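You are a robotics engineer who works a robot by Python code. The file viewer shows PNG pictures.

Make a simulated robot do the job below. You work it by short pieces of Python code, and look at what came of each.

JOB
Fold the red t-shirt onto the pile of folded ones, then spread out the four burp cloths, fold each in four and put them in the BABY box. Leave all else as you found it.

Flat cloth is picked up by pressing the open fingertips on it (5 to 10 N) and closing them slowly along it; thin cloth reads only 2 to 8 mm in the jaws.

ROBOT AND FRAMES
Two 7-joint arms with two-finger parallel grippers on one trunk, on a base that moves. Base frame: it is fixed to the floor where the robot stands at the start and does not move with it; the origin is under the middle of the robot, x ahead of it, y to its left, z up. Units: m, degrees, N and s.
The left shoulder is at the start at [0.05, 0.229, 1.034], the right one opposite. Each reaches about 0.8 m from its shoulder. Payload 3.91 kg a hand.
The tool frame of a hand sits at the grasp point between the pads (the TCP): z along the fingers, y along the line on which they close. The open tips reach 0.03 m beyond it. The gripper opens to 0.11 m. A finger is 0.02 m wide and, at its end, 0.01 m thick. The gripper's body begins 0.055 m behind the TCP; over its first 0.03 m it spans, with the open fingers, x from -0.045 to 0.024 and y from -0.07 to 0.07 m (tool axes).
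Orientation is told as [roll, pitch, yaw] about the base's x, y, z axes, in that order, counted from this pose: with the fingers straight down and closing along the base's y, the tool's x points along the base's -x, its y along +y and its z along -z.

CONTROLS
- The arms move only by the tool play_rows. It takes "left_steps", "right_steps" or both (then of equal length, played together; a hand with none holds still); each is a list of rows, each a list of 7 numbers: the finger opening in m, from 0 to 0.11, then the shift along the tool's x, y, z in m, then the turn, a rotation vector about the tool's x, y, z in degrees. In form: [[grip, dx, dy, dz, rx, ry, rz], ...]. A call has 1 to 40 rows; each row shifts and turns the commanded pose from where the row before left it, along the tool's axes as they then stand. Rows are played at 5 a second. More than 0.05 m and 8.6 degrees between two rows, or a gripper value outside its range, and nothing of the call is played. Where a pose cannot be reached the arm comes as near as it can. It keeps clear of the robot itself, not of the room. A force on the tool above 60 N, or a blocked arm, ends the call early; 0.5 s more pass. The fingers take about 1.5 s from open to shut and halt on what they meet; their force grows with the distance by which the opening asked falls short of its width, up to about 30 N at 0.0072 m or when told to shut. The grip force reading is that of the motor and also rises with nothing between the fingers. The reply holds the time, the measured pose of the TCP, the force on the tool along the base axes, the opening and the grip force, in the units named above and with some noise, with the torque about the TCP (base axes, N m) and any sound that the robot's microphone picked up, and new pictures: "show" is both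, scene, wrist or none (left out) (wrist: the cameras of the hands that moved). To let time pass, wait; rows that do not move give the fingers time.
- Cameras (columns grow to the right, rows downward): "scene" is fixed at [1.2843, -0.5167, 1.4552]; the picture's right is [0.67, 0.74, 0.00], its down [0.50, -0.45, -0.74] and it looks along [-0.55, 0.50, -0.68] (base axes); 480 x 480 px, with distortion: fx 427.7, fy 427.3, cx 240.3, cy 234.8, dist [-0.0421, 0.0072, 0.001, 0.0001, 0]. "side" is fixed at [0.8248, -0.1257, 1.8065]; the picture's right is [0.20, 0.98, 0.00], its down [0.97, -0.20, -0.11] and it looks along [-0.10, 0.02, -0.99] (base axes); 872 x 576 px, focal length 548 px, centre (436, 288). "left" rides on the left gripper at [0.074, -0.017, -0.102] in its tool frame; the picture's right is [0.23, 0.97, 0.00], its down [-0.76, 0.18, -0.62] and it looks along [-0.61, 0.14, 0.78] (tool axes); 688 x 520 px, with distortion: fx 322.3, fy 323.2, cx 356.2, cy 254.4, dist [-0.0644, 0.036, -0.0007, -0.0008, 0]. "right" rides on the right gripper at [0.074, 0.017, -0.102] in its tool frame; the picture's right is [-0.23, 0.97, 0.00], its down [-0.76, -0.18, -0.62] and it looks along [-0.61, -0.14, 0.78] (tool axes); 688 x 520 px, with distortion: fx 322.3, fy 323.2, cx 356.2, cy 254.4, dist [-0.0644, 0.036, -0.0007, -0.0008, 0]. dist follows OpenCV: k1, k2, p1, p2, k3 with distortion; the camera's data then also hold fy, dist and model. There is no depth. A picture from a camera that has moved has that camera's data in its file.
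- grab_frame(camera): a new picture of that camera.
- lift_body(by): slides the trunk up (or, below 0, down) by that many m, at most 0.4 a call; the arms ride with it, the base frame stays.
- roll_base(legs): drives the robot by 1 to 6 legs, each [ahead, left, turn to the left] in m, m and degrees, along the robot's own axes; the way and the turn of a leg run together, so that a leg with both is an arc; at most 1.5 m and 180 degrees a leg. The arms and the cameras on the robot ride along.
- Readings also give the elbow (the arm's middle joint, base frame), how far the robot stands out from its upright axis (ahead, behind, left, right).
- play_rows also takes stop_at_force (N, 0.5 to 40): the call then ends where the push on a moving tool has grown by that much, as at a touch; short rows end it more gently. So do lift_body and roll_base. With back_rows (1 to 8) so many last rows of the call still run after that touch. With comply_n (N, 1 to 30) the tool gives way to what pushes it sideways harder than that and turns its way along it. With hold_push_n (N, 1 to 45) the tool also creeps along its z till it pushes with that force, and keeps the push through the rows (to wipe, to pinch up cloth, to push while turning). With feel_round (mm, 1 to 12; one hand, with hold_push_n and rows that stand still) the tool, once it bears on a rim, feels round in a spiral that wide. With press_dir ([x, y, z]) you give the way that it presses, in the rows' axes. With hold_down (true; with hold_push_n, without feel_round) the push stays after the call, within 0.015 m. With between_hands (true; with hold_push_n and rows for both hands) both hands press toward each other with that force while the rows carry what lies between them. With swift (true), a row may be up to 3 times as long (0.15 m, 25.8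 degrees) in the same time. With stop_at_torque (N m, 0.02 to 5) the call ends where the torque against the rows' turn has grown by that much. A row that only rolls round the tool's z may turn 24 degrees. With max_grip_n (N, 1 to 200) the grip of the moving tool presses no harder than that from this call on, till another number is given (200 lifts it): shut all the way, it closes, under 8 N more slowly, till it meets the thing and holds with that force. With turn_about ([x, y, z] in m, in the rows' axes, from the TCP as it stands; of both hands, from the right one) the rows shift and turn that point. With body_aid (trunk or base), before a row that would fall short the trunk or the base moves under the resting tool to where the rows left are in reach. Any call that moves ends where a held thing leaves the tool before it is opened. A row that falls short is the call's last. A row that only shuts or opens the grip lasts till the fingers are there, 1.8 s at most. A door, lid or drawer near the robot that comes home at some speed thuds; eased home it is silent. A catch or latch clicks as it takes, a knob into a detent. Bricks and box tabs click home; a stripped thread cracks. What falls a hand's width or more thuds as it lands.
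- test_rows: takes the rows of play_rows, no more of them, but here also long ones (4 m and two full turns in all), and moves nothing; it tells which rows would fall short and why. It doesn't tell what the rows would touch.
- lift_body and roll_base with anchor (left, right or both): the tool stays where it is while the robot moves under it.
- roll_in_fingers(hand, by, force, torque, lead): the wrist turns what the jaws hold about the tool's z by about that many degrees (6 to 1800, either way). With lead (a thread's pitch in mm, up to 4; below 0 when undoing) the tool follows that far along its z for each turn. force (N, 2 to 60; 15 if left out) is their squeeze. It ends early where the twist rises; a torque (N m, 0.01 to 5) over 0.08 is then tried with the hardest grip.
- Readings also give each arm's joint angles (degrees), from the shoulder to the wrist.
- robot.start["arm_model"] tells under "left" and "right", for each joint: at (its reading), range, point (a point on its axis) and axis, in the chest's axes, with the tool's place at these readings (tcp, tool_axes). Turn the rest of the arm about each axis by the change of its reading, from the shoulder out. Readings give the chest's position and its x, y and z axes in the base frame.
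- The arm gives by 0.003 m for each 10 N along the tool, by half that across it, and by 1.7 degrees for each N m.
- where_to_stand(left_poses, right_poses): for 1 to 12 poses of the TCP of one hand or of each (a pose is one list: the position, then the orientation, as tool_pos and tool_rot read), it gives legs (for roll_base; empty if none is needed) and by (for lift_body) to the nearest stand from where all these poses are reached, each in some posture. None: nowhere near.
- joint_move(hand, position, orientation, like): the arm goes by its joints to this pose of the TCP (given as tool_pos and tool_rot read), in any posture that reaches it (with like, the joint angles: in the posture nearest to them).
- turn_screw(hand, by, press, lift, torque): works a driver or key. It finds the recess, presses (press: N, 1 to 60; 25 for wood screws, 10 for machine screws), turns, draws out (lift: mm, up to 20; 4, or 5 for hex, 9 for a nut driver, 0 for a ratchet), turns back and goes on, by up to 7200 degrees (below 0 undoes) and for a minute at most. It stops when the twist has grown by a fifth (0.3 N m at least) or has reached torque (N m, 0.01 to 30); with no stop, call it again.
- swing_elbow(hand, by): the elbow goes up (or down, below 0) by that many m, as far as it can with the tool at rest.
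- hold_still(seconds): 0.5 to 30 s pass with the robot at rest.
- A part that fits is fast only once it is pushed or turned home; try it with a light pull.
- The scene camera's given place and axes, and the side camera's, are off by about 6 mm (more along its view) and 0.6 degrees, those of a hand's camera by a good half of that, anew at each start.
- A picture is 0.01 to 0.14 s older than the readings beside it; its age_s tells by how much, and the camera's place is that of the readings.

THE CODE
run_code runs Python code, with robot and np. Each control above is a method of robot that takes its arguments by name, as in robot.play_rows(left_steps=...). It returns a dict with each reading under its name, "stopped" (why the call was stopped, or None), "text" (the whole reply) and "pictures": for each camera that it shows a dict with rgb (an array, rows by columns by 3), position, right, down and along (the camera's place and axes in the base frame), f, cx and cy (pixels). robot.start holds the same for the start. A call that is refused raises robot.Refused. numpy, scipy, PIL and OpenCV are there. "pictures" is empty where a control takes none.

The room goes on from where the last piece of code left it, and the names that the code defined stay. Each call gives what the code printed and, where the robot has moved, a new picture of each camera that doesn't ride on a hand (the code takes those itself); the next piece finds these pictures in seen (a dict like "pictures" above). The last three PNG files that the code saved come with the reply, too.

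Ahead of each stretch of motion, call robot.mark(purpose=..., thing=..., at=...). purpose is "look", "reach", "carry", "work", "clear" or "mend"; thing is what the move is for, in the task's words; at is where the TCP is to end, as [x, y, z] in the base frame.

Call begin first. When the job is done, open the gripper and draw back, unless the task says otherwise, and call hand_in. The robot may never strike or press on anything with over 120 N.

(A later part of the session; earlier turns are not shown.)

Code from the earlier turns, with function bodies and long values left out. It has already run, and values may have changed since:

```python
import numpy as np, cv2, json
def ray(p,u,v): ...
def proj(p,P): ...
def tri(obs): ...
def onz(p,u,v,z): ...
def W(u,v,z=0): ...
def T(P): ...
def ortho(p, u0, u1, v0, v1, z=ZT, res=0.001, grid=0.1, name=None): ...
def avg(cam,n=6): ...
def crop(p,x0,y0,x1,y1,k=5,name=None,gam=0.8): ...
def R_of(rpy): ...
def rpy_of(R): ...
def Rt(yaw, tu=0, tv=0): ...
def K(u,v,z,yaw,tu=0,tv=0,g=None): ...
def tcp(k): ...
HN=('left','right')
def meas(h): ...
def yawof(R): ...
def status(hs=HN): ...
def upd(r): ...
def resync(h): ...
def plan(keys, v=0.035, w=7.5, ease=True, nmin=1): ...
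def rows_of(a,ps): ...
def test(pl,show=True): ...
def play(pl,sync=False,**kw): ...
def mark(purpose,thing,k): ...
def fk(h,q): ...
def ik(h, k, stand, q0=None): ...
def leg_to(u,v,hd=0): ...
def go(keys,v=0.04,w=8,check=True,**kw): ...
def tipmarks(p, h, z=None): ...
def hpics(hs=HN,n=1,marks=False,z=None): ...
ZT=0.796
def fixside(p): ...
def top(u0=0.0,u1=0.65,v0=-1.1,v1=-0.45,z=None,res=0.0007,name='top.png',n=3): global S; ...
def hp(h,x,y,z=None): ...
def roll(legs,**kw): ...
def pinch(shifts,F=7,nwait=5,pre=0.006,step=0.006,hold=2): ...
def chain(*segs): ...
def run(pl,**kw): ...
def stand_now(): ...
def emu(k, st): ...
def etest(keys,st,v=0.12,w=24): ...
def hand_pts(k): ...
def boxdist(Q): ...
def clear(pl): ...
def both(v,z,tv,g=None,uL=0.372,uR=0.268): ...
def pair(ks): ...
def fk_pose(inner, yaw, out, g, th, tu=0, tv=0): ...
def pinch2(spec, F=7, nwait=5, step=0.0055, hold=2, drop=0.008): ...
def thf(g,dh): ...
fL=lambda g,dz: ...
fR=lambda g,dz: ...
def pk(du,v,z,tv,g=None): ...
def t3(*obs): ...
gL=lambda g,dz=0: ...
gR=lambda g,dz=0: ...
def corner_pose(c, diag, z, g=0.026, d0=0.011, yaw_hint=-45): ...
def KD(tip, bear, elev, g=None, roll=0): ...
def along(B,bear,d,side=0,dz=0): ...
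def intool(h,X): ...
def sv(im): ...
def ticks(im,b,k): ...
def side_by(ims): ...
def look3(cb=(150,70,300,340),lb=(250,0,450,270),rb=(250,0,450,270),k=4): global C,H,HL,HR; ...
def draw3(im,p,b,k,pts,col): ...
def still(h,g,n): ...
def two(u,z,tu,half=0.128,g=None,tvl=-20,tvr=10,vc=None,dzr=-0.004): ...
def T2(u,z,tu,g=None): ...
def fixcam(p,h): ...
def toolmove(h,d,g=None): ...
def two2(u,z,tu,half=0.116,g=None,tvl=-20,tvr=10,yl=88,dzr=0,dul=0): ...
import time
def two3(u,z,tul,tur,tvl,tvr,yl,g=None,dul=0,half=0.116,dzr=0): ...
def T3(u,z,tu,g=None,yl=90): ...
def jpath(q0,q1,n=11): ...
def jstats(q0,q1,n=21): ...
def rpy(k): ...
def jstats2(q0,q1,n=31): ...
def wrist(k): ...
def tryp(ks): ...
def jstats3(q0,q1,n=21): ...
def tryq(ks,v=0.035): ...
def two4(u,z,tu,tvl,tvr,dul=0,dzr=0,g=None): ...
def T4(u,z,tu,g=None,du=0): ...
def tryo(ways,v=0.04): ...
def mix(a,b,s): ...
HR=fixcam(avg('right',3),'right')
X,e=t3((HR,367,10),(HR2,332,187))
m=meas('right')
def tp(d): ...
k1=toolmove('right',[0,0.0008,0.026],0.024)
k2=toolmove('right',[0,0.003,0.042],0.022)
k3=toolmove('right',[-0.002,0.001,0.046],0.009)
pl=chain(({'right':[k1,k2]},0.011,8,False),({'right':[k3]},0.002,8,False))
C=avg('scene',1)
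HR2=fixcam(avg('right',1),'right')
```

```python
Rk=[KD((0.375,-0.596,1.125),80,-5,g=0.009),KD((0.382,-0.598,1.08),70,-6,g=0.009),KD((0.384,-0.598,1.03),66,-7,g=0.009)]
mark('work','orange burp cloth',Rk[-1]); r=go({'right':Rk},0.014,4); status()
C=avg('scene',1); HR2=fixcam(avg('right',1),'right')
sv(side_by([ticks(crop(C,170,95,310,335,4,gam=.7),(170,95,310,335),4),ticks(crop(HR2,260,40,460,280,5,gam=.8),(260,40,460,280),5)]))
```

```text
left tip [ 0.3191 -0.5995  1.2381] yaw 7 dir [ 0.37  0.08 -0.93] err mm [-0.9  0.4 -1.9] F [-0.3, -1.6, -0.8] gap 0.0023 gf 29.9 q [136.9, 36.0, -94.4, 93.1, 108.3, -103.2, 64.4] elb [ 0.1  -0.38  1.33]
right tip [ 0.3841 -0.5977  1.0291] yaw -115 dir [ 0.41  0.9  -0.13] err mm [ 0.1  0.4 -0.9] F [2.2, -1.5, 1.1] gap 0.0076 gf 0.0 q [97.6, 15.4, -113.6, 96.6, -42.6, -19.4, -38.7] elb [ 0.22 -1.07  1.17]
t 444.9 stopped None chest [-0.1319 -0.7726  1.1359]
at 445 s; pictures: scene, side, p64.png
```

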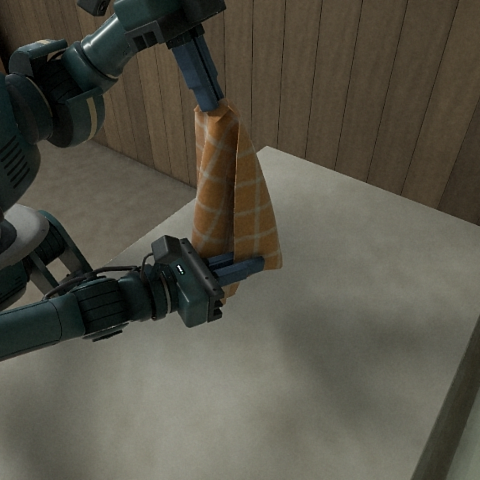

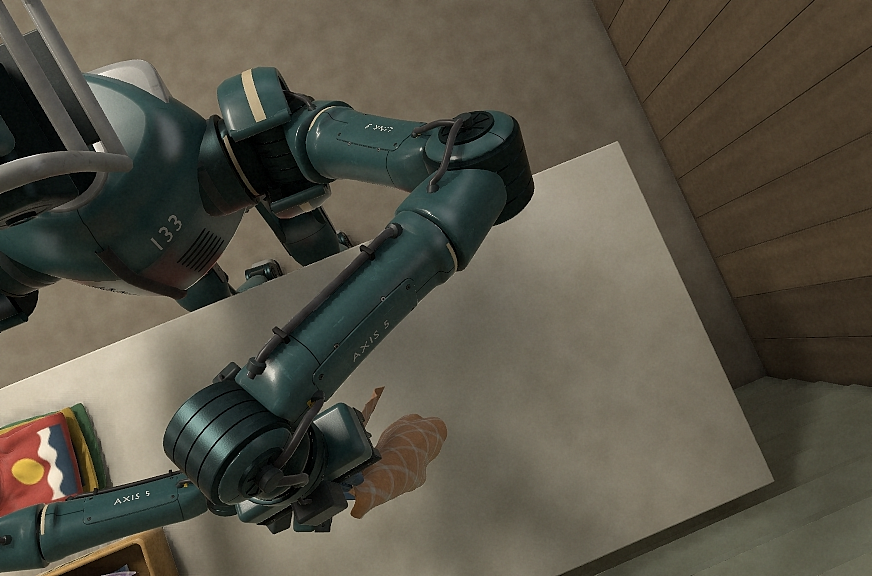

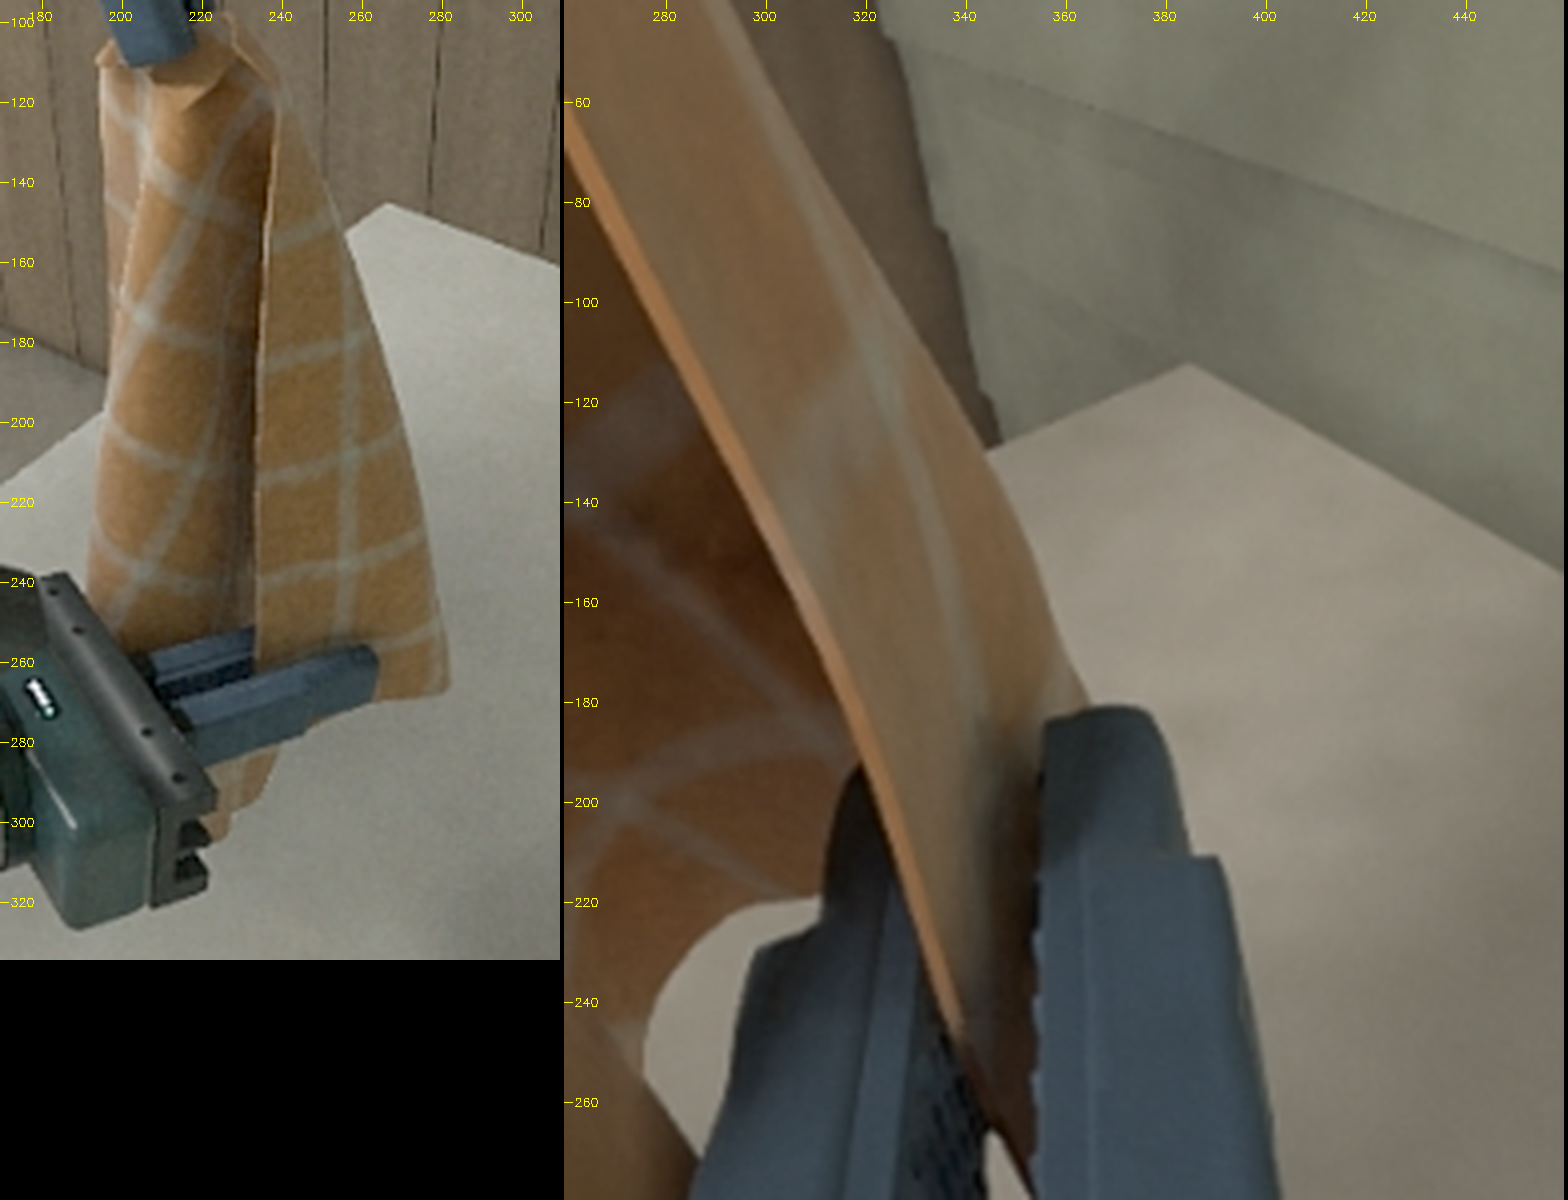

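```python
k1=toolmove('right',[-0.009,0,-0.016],0.009)
pl=plan({'right':[k1]},0.008,8); pl['right']+=[dict(k1,g=0.0),dict(k1,g=0.0)]
mark('work','orange burp cloth',k1); r=run(pl); status()
C=avg('scene',1); HR2=fixcam(avg('right',1),'right')
sv(side_by([ticks(crop(C,170,95,310,335,4,gam=.7),(170,95,310,335),4),ticks(crop(HR2,260,40,460,280,5,gam=.8),(260,40,460,280),5)]))
print(np.linalg.norm(meas('left')['tip']-meas('right')['tip']))
```

```text
left tip [ 0.3193 -0.5996  1.238 ] yaw 7 dir [ 0.37  0.08 -0.93] err mm [-0.7  0.3 -2. ] F [-0.3, -1.4, -0.6] gap 0.0023 gf 30.5 q [136.9, 36.0, -94.4, 93.2, 108.3, -103.2, 64.4] elb [ 0.1  -0.38  1.33]
right tip [ 0.3774 -0.6134  1.0219] yaw -116 dir [ 0.41  0.9  -0.13] err mm [ 0.2  0.2 -1.1] F [2.1, -1.5, 1.1] gap 0.0019 gf 20.7 q [96.9, 18.3, -114.0, 99.7, -43.8, -20.1, -39.3] elb [ 0.22 -1.08  1.16]
t 447.0 stopped None chest [-0.1318 -0.7726  1.1359]
0.22422826113992878
at 447 s; pictures: scene, side, p65.png
```

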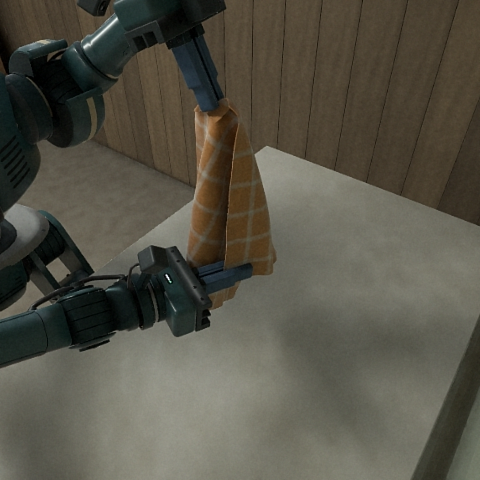

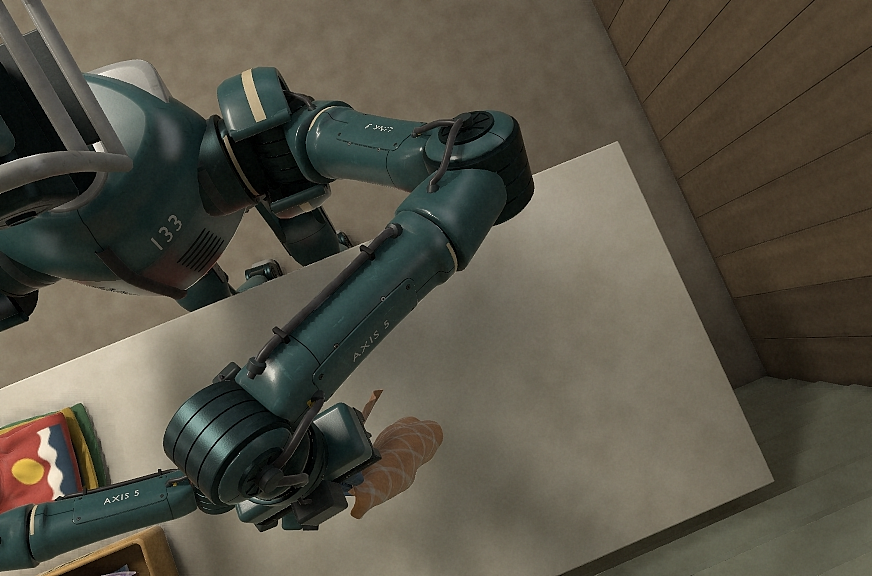

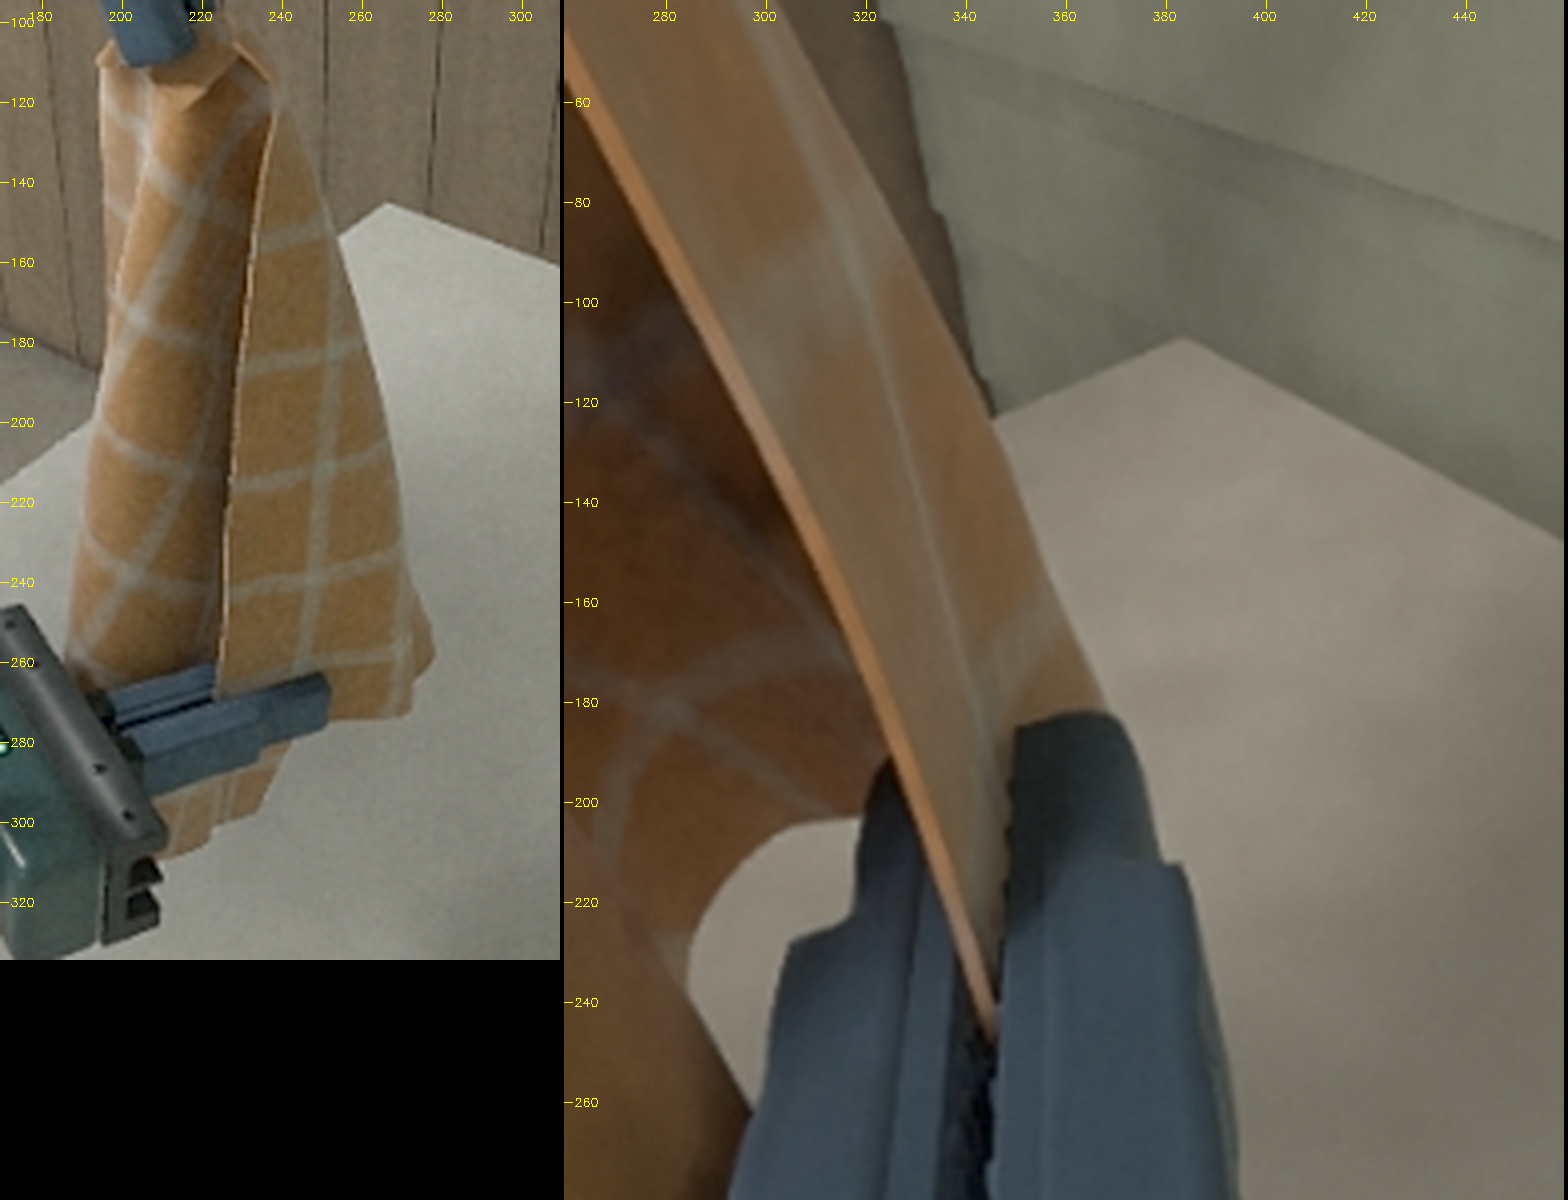

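```python
vl,vr=-0.638,-0.882
L=[K(0.36,-0.59,1.21,-25,18,-5),K(0.41,-0.605,1.16,-65,10,-16),K(0.45,vl,1.115,-92,8,-22)]
R=[KD((0.385,-0.70,1.04),78,-25),K(0.415,-0.81,1.08,-92,8,38),K(0.45,vr,1.112,-90,8,14)]
pl=plan({'left':L,'right':R},0.035,8); print(len(pl['left']))
print(np.round([np.linalg.norm(a['tip']-b['tip']) for a,b in zip(pl['left'],pl['right'])],3))
def two5(u,z,tu,tvl,tvr,yl=-95,dul=0,dzr=0,g=None): return K(u+dul,vl,z,yl,tu,tvl,g),K(u,vr,z+dzr,-90,tu,tvr,g)
lay=[two5(0.433,1.066,10,-20,13,-96),two5(0.388,1.022,12,-17,11,-102),two5(0.305,0.945,14,-12,8,-110),two5(0.228,0.87,15,-6,5,-116),two5(0.188,0.829,15,-3,3,-120),two5(0.178,0.811,15,-2,3,-120)]
pl2=chain(({'left':L,'right':R},0.035,8,True),(pair(lay),0.032,8,True)); print(len(pl2['left'])); t=test(pl2); print(clear(pl2))
if 'every row is in reach' in t['text']:
    mark('work','orange burp cloth',R[-1]); r=play(pl); status(); time.sleep(1.5)
    hpics()
```

```text
14
[0.221 0.214 0.208 0.205 0.204 0.204 0.205 0.209 0.214 0.221 0.228 0.234
 0.241 0.244]
29
TEST every row is in reach
{'left': (np.float64(0.36), np.float64(0.076)), 'right': (np.float64(0.158), np.float64(0.077))}
left tip [ 0.4497 -0.6375  1.1135] yaw -94 dir [ 0.14 -0.38 -0.92] err mm [-0.4  0.4 -1.5] F [1.3, -0.8, -0.6] gap 0.0023 gf 30.2 q [106.5, 31.2, -84.2, 66.3, 110.1, -88.7, -52.8] elb [ 0.18 -0.4   1.22]
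right tip [ 0.4496 -0.8814  1.1118] yaw -89 dir [ 0.14  0.23 -0.96] err mm [-0.5  0.5 -0.2] F [-0.2, 0.1, 0.0] gap 0.0019 gf 20.3 q [122.0, 21.9, -112.3, 63.7, -53.7, 80.8, -52.7] elb [ 0.17 -1.1   1.29]
t 450.8 stopped None chest [-0.1318 -0.7725  1.136 ]
at 453 s; pictures: scene, side, hands.png
```

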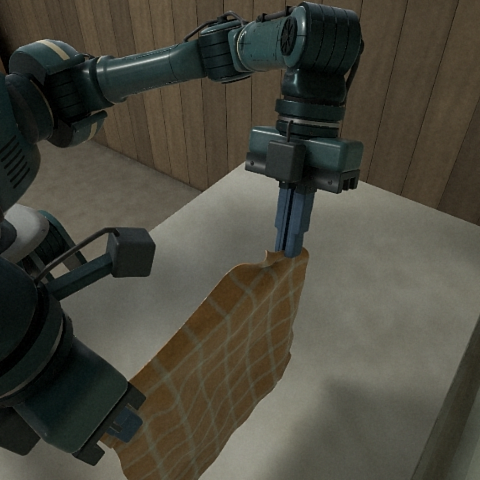

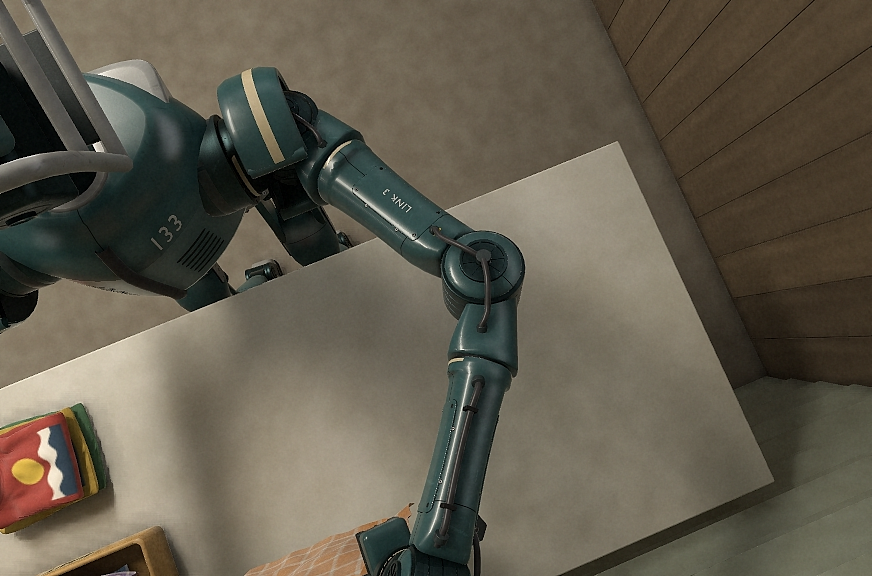

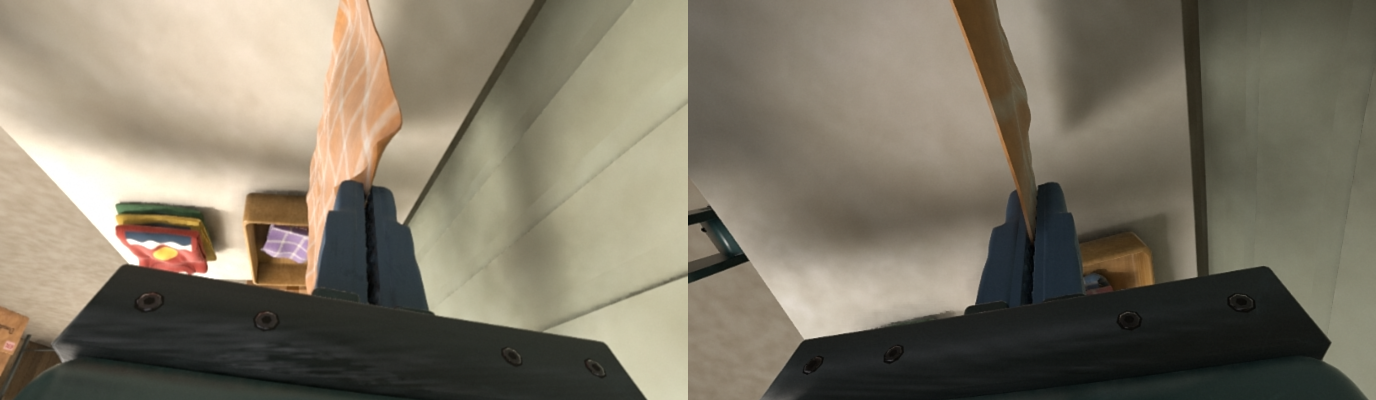

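```python
lay=[two5(0.437,1.066,10,-20,13,-96),two5(0.39,1.024,12,-17,11,-102),two5(0.30,0.947,14,-12,8,-110),two5(0.222,0.871,14,-6,5,-116),two5(0.183,0.83,14,-3,3,-120),two5(0.174,0.811,14,-2,3,-120,dzr=0.002)]
pl=plan(pair(lay),0.03,8); print(len(pl['left'])); t=test(pl); print(clear(pl))
if 'every row is in reach' in t['text']:
    mark('work','orange burp cloth',lay[-1][0]); r=play(pl); status()
    top(0.05,0.6,-1.05,-0.5); hpics()
```

```text
16
TEST every row is in reach
{'left': (np.float64(0.361), np.float64(0.077)), 'right': (np.float64(0.16), np.float64(0.08))}
left tip [ 0.1731 -0.638   0.8094] yaw -120 dir [ 0.24 -0.04 -0.97] err mm [-0.9 -0.2 -1.6] F [0.6, -0.9, -0.4] gap 0.0023 gf 29.9 q [83.4, 44.1, -112.9, 139.9, 50.9, -77.2, -17.1] elb [ 0.15 -0.34  1.1 ]
right tip [ 0.1723 -0.8818  0.8141] yaw -90 dir [ 0.23  0.05 -0.97] err mm [-1.7 -0.1  1.1] F [0.0, -0.1, -0.4] gap 0.0019 gf 20.4 q [102.6, 29.2, -129.7, 138.4, -124.2, 62.9, 28.1] elb [ 0.19 -1.14  1.18]
t 457.3 stopped None chest [-0.1318 -0.7726  1.1354]
at 457 s; pictures: scene, side, top.png, hands.png
```

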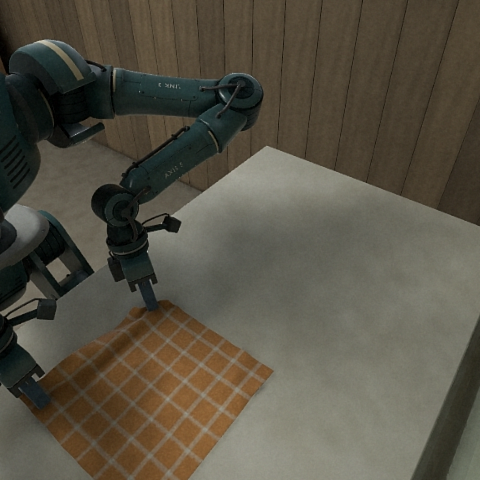

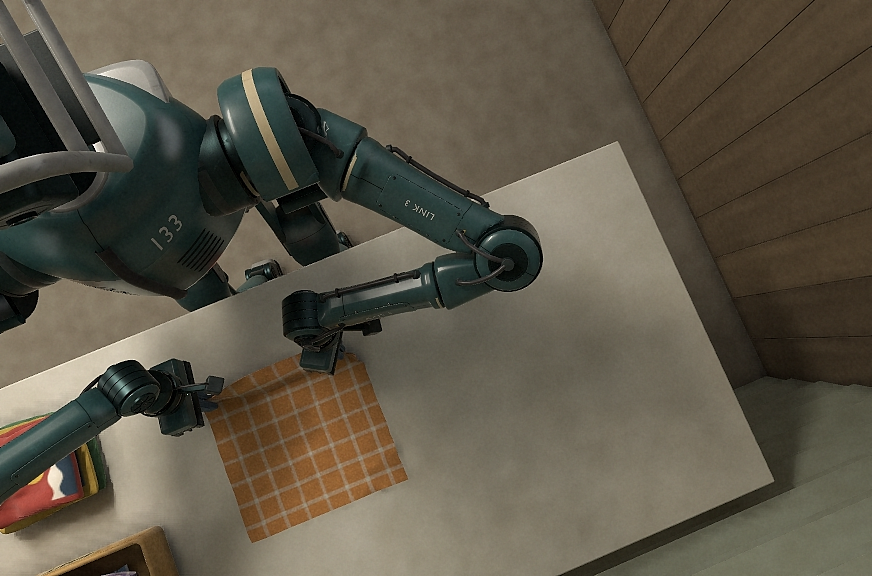

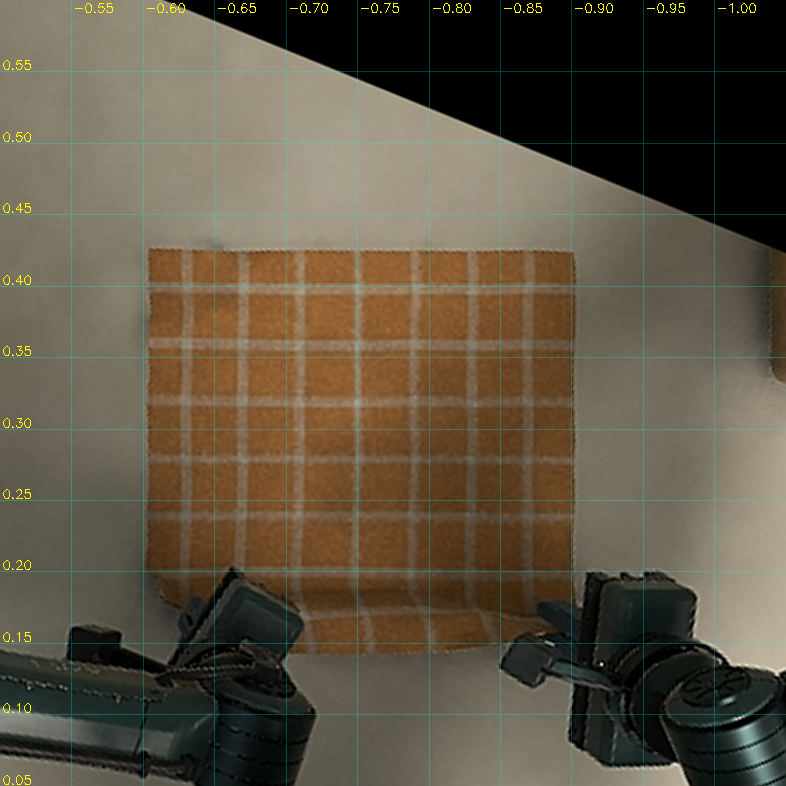

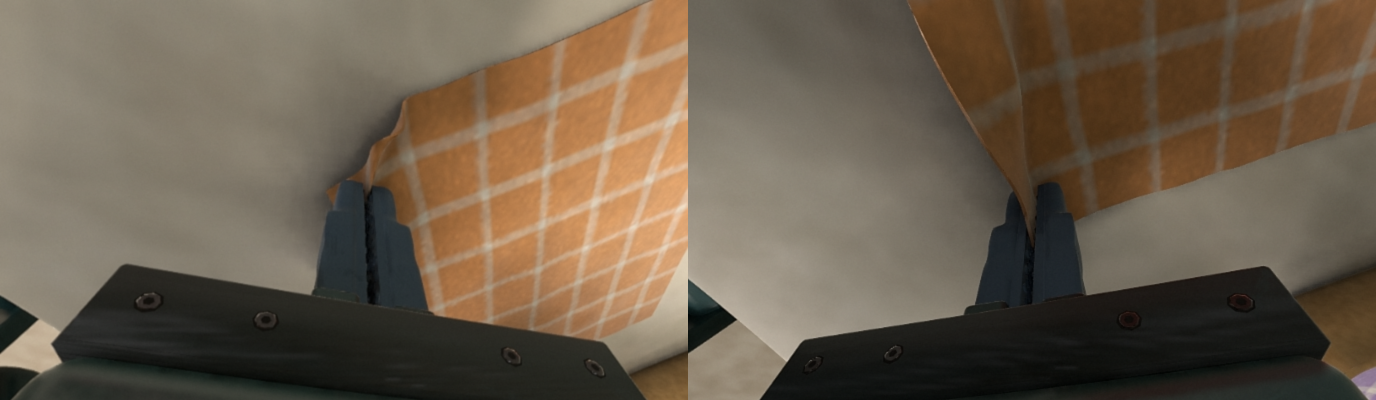

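```python
rel=[(K(0.167,-0.634,0.807,-120,10,-2,0.02),K(0.16,vr,0.812,-90,10,3,0.022)),(K(0.156,-0.628,0.807,-120,6,-2,0.04),K(0.141,vr,0.814,-90,5,3,0.04))]
up=[(K(0.154,-0.627,0.845,-116,2,-1,0.04),K(0.137,vr,0.852,-90,2,2,0.04)),(K(0.215,-0.624,0.867,-103,1,0),K(0.205,-0.884,0.868,-90,1,1)),(K(0.276,-0.621,0.845,-90,0,0),K(0.276,-0.885,0.845,-90,0,0))]
pl=chain((pair(rel),0.008,3,False),(pair(up),0.035,8,True)); print(len(pl['left']))
mark('clear','orange burp cloth',up[-1][0]); r=run(pl); status()
top(0.05,0.6,-1.05,-0.5); H=hpics(marks=True)
C=avg('scene',3); sv(ticks(crop(C,0,260,300,480,4,gam=.8),(0,260,300,480),4))
```

```text
11
left tip [ 0.2752 -0.6204  0.843 ] yaw -90 dir [-0.  0. -1.] err mm [-0.9  0.5 -2. ] F [0.7, 0.0, 0.0] gap 0.0399 gf 0.0 q [89.1, 42.0, -102.5, 112.4, 84.2, -78.3, -18.9] elb [ 0.16 -0.35  1.13]
right tip [ 0.2743 -0.885   0.8446] yaw -90 dir [-0.   -0.01 -1.  ] err mm [-1.6 -0.3 -0.4] F [-0.2, 0.1, 0.7] gap 0.0399 gf 0.1 q [105.8, 29.1, -122.3, 110.1, -84.4, 63.1, -14.2] elb [ 0.19 -1.14  1.2 ]
t 460.0 stopped None chest [-0.1317 -0.7724  1.1348]
at 460 s; pictures: scene, side, top.png, hands.png, p66.png
```

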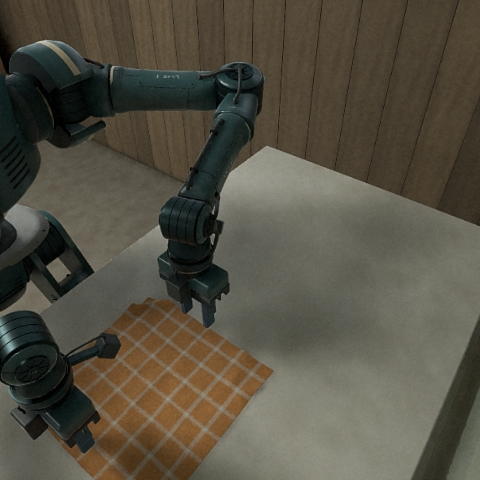

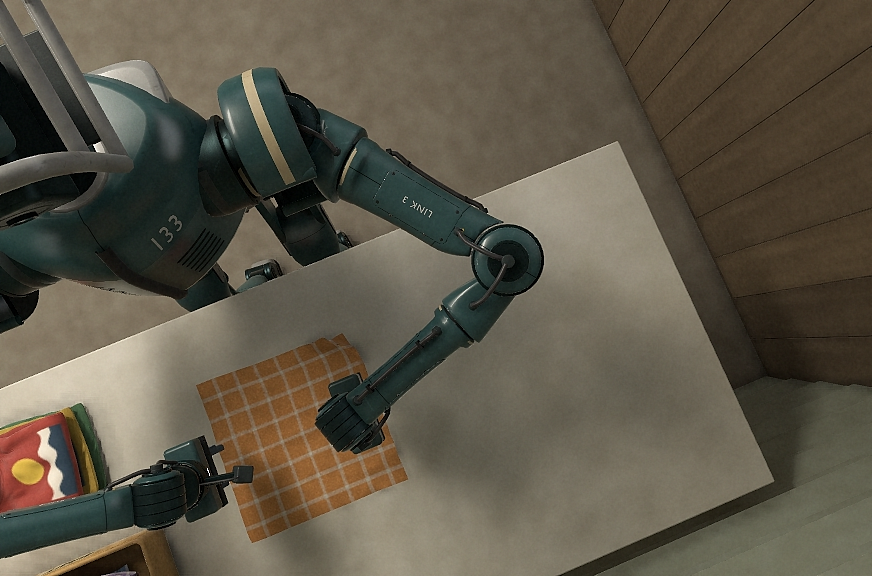

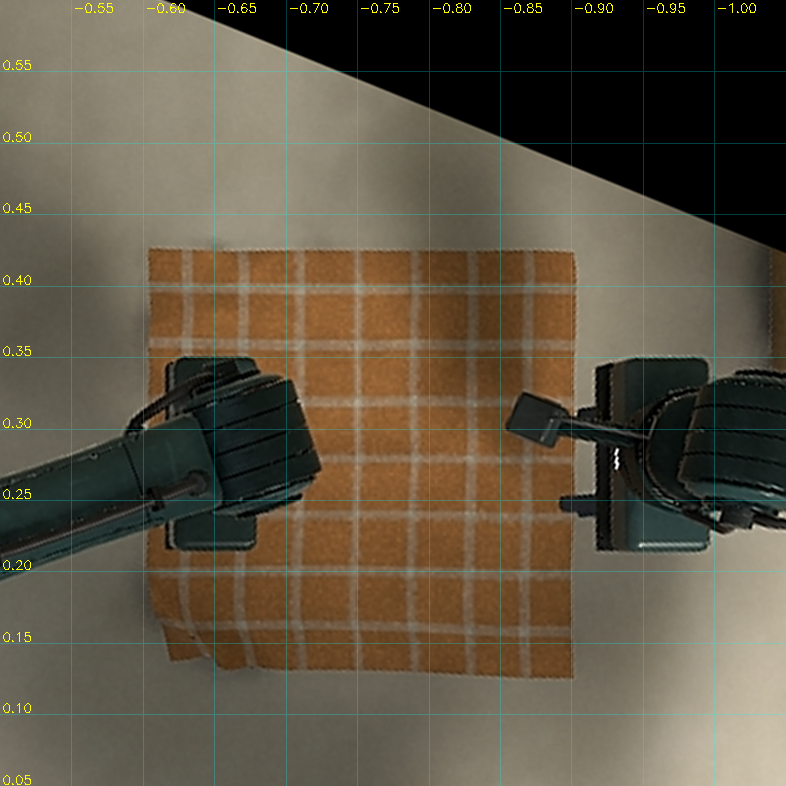

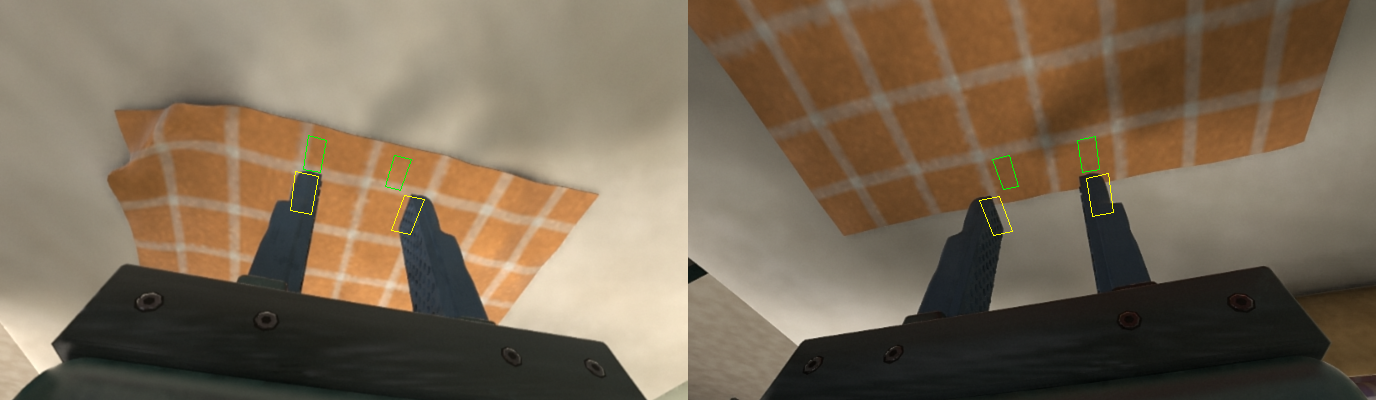

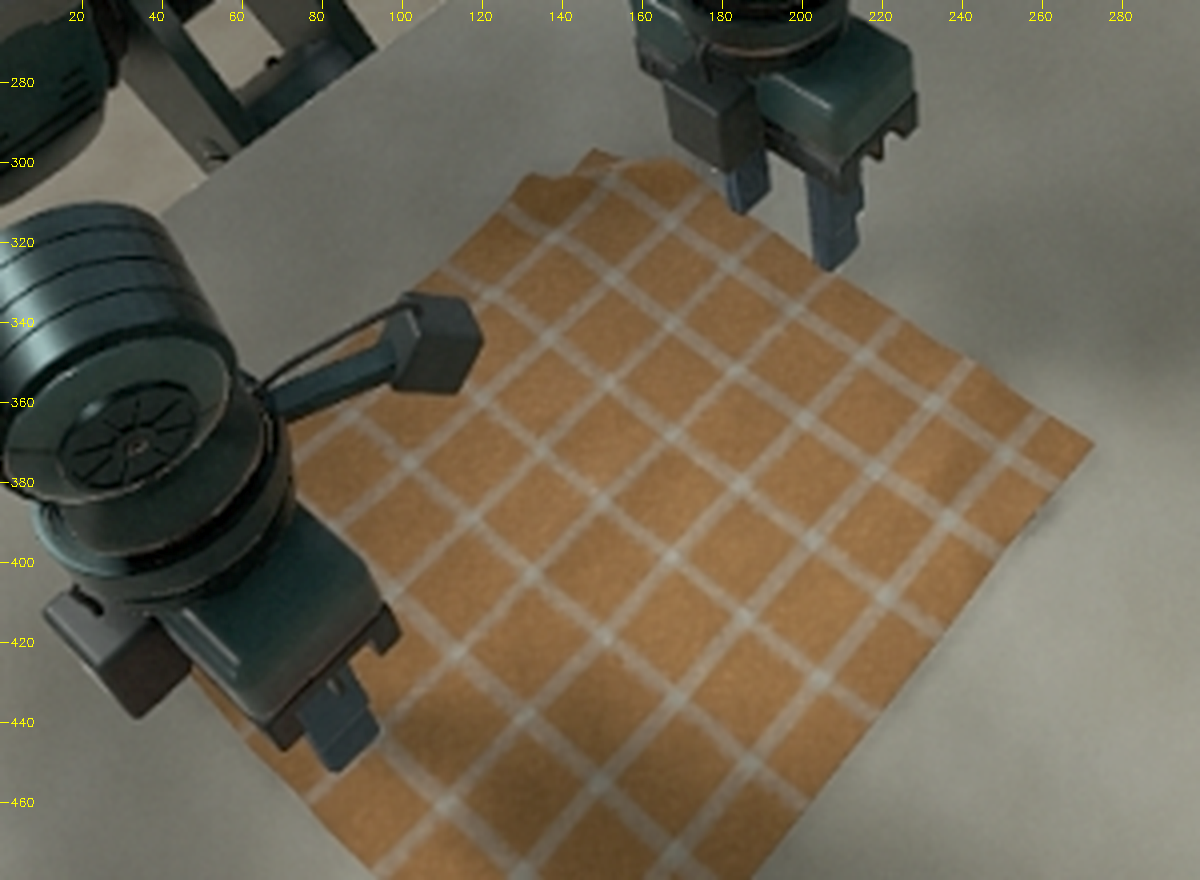

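```python
H={h:fixcam(avg(h,1),h) for h in HN}
for h,pts in (('left',[(599,194),(381,142)]),('right',[(157,236),(617,141),(368,193)])):
    print(h,[np.round(hp(h,*p,ZT+0.002),4) for p in pts])
a=hp('left',381,142,ZT+0.002); b=hp('right',368,193,ZT+0.002)
kl,kr=K(a[0]-0.002,a[1]-0.018,0.807,-90,0,0,0.04),K(b[0]-0.002,b[1]+0.018,0.806,-90,0,0,0.04); print(T(kl['tip']),T(kr['tip']))
mark('reach','orange burp cloth',kl); go({'left':[kl],'right':[kr]},0.02,8)
r=pinch({'left':0,'right':0},F=7); status(); hpics()
```

```text
left [array([ 0.4247, -0.6031,  0.798 ]), array([ 0.2833, -0.6044,  0.798 ])]
right [array([ 0.1314, -0.9037,  0.798 ]), array([ 0.4244, -0.9042,  0.798 ]), array([ 0.2798, -0.9051,  0.798 ])]
[ 0.2813 -0.6224  0.807 ] [ 0.2778 -0.8871  0.806 ]
left tip [ 0.2809 -0.6227  0.7984] yaw -90 dir [ 0.  0. -1.] err mm [ 0.1 -0.1  1.6] F [0.7, -0.6, 5.3] gap 0.0023 gf 29.9 q [84.9, 39.9, -105.8, 108.5, 79.8, -73.3, -19.3] elb [ 0.17 -0.36  1.11]
right tip [ 0.2765 -0.8869  0.7998] yaw -90 dir [ 0.   -0.01 -1.  ] err mm [ 0.  -0.1  2.6] F [0.1, -0.7, 8.6] gap 0.0023 gf 30.2 q [100.3, 27.7, -124.7, 107.3, -90.0, 59.2, -12.8] elb [ 0.2  -1.13  1.17]
t 465.8 stopped None chest [-0.1326 -0.7726  1.1348]
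at 466 s; pictures: scene, side, hands.png
```

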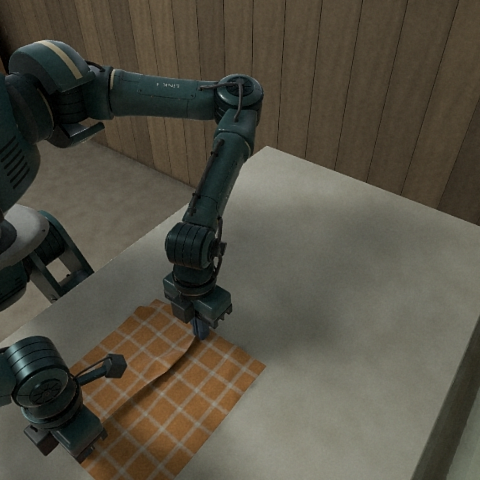

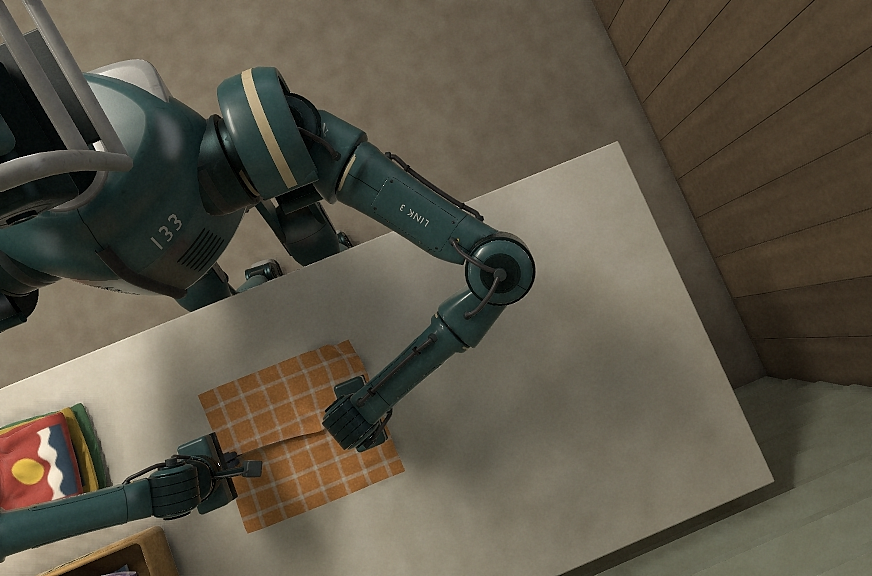

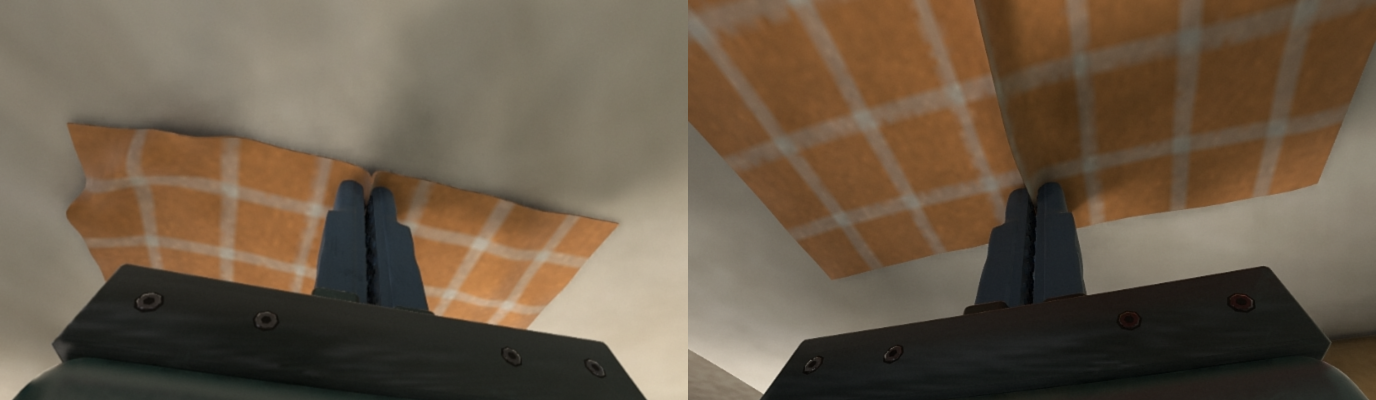

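```python
vL,vR=-0.6225,-0.887
up=[T4(0.282,0.85,0,du=-.002),T4(0.315,0.92,3,du=-.001),T4(0.377,0.955,6)]
lay=[T4(0.347,0.932,10),T4(0.307,0.905,13),T4(0.257,0.858,16),T4(0.21,0.812,17)]
pl=chain((pair(up),0.03,8,True),(pair(lay),0.028,8,True)); print(len(pl['left']),clear(pl))
mark('work','orange burp cloth',lay[-1][0]); r=run(pl); status(); top(0.05,0.6,-1.05,-0.5); hpics()
```

```text
18 {'left': (np.float64(0.372), np.float64(0.077)), 'right': (np.float64(0.113), np.float64(0.077))}
left tip [ 0.2093 -0.6217  0.8099] yaw -90 dir [ 0.29 -0.   -0.96] err mm [-0.8  0.7 -2.1] F [0.3, -1.3, -0.3] gap 0.0023 gf 30.0 q [83.3, 46.4, -111.2, 135.9, 50.1, -77.2, 7.4] elb [ 0.14 -0.33  1.1 ]
right tip [ 0.2089 -0.8877  0.8116] yaw -90 dir [ 0.29 -0.01 -0.96] err mm [-1.  -0.9 -0.4] F [-0.1, -0.2, -0.4] gap 0.0023 gf 30.2 q [102.4, 28.3, -129.3, 133.3, -123.8, 64.7, 24.4] elb [ 0.19 -1.13  1.18]
t 469.9 stopped None chest [-0.1316 -0.7727  1.1357]
at 470 s; pictures: scene, side, top.png, hands.png
```

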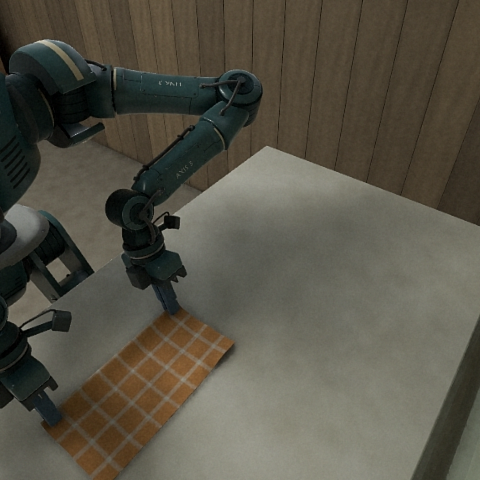

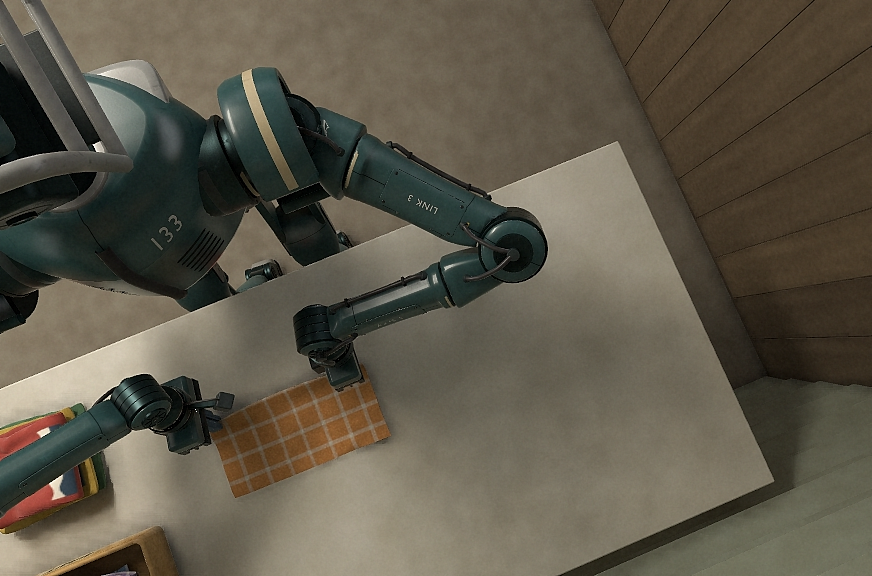

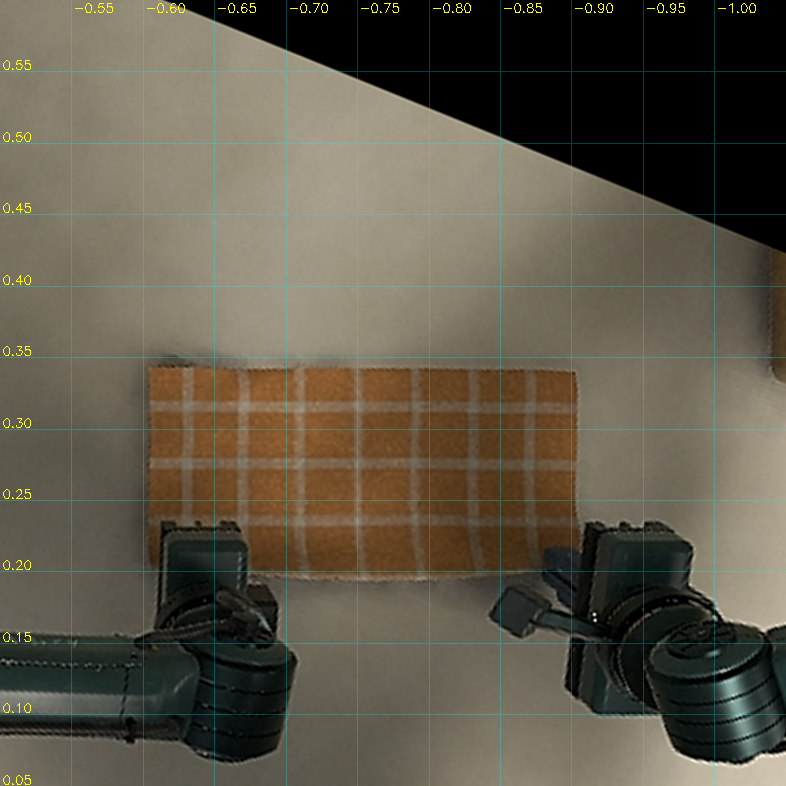

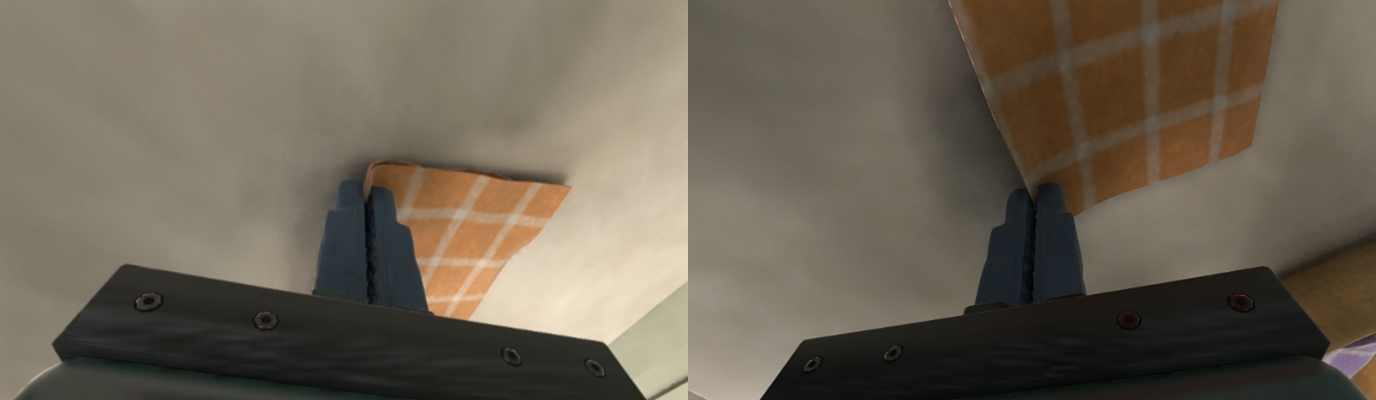

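```python
rel=[T4(0.194,0.811,14,0.036)]
L=[K(0.19,-0.618,0.86,-90,9,0,0.042),K(0.20,-0.57,0.91,-84,6,0,0.05),K(0.21,-0.51,0.95,-76,4,0,0.058),K(0.215,-0.46,0.98,-70,4,0,0.06)]
R=[K(0.188,vR,0.86,-97,10,0,0.045),K(0.188,-0.845,0.885,-125,6,0,0.06),K(0.193,-0.79,0.88,-155,2,0,0.08),K(0.2,-0.754,0.85,-180,0,0,0.09)]
pl=chain((pair(rel),0.006,3,False),({'left':L,'right':R},0.04,8,True)); print(len(pl['left']),clear(pl))
mark('reach','orange burp cloth',R[-1]); r=run(pl); status()
top(0.05,0.6,-1.05,-0.5); H=hpics(('right',),marks=True)
```

```text
16 {'left': (np.float64(0.383), np.float64(0.078)), 'right': (np.float64(0.145), np.float64(0.078))}
left tip [ 0.2149 -0.4592  0.9784] yaw -70 dir [ 0.07 -0.   -1.  ] err mm [-0.2  0.8 -1.6] F [0.5, -0.7, -0.2] gap 0.0585 gf 0.1 q [105.2, 79.0, -92.9, 128.7, 96.8, -94.9, -20.3] elb [-0.01 -0.24  1.15]
right tip [ 0.2    -0.7543  0.8487] yaw 180 dir [-0.   -0.01 -1.  ] err mm [ 0.1 -0.3 -1.3] F [-0.4, 0.0, 0.1] gap 0.0893 gf 0.0 q [100.9, 8.4, -112.6, 110.2, -86.6, 67.2, 99.1] elb [ 0.22 -1.03  1.19]
t 473.6 stopped None chest [-0.1317 -0.7726  1.1353]
at 474 s; pictures: scene, side, top.png, hands.png
```

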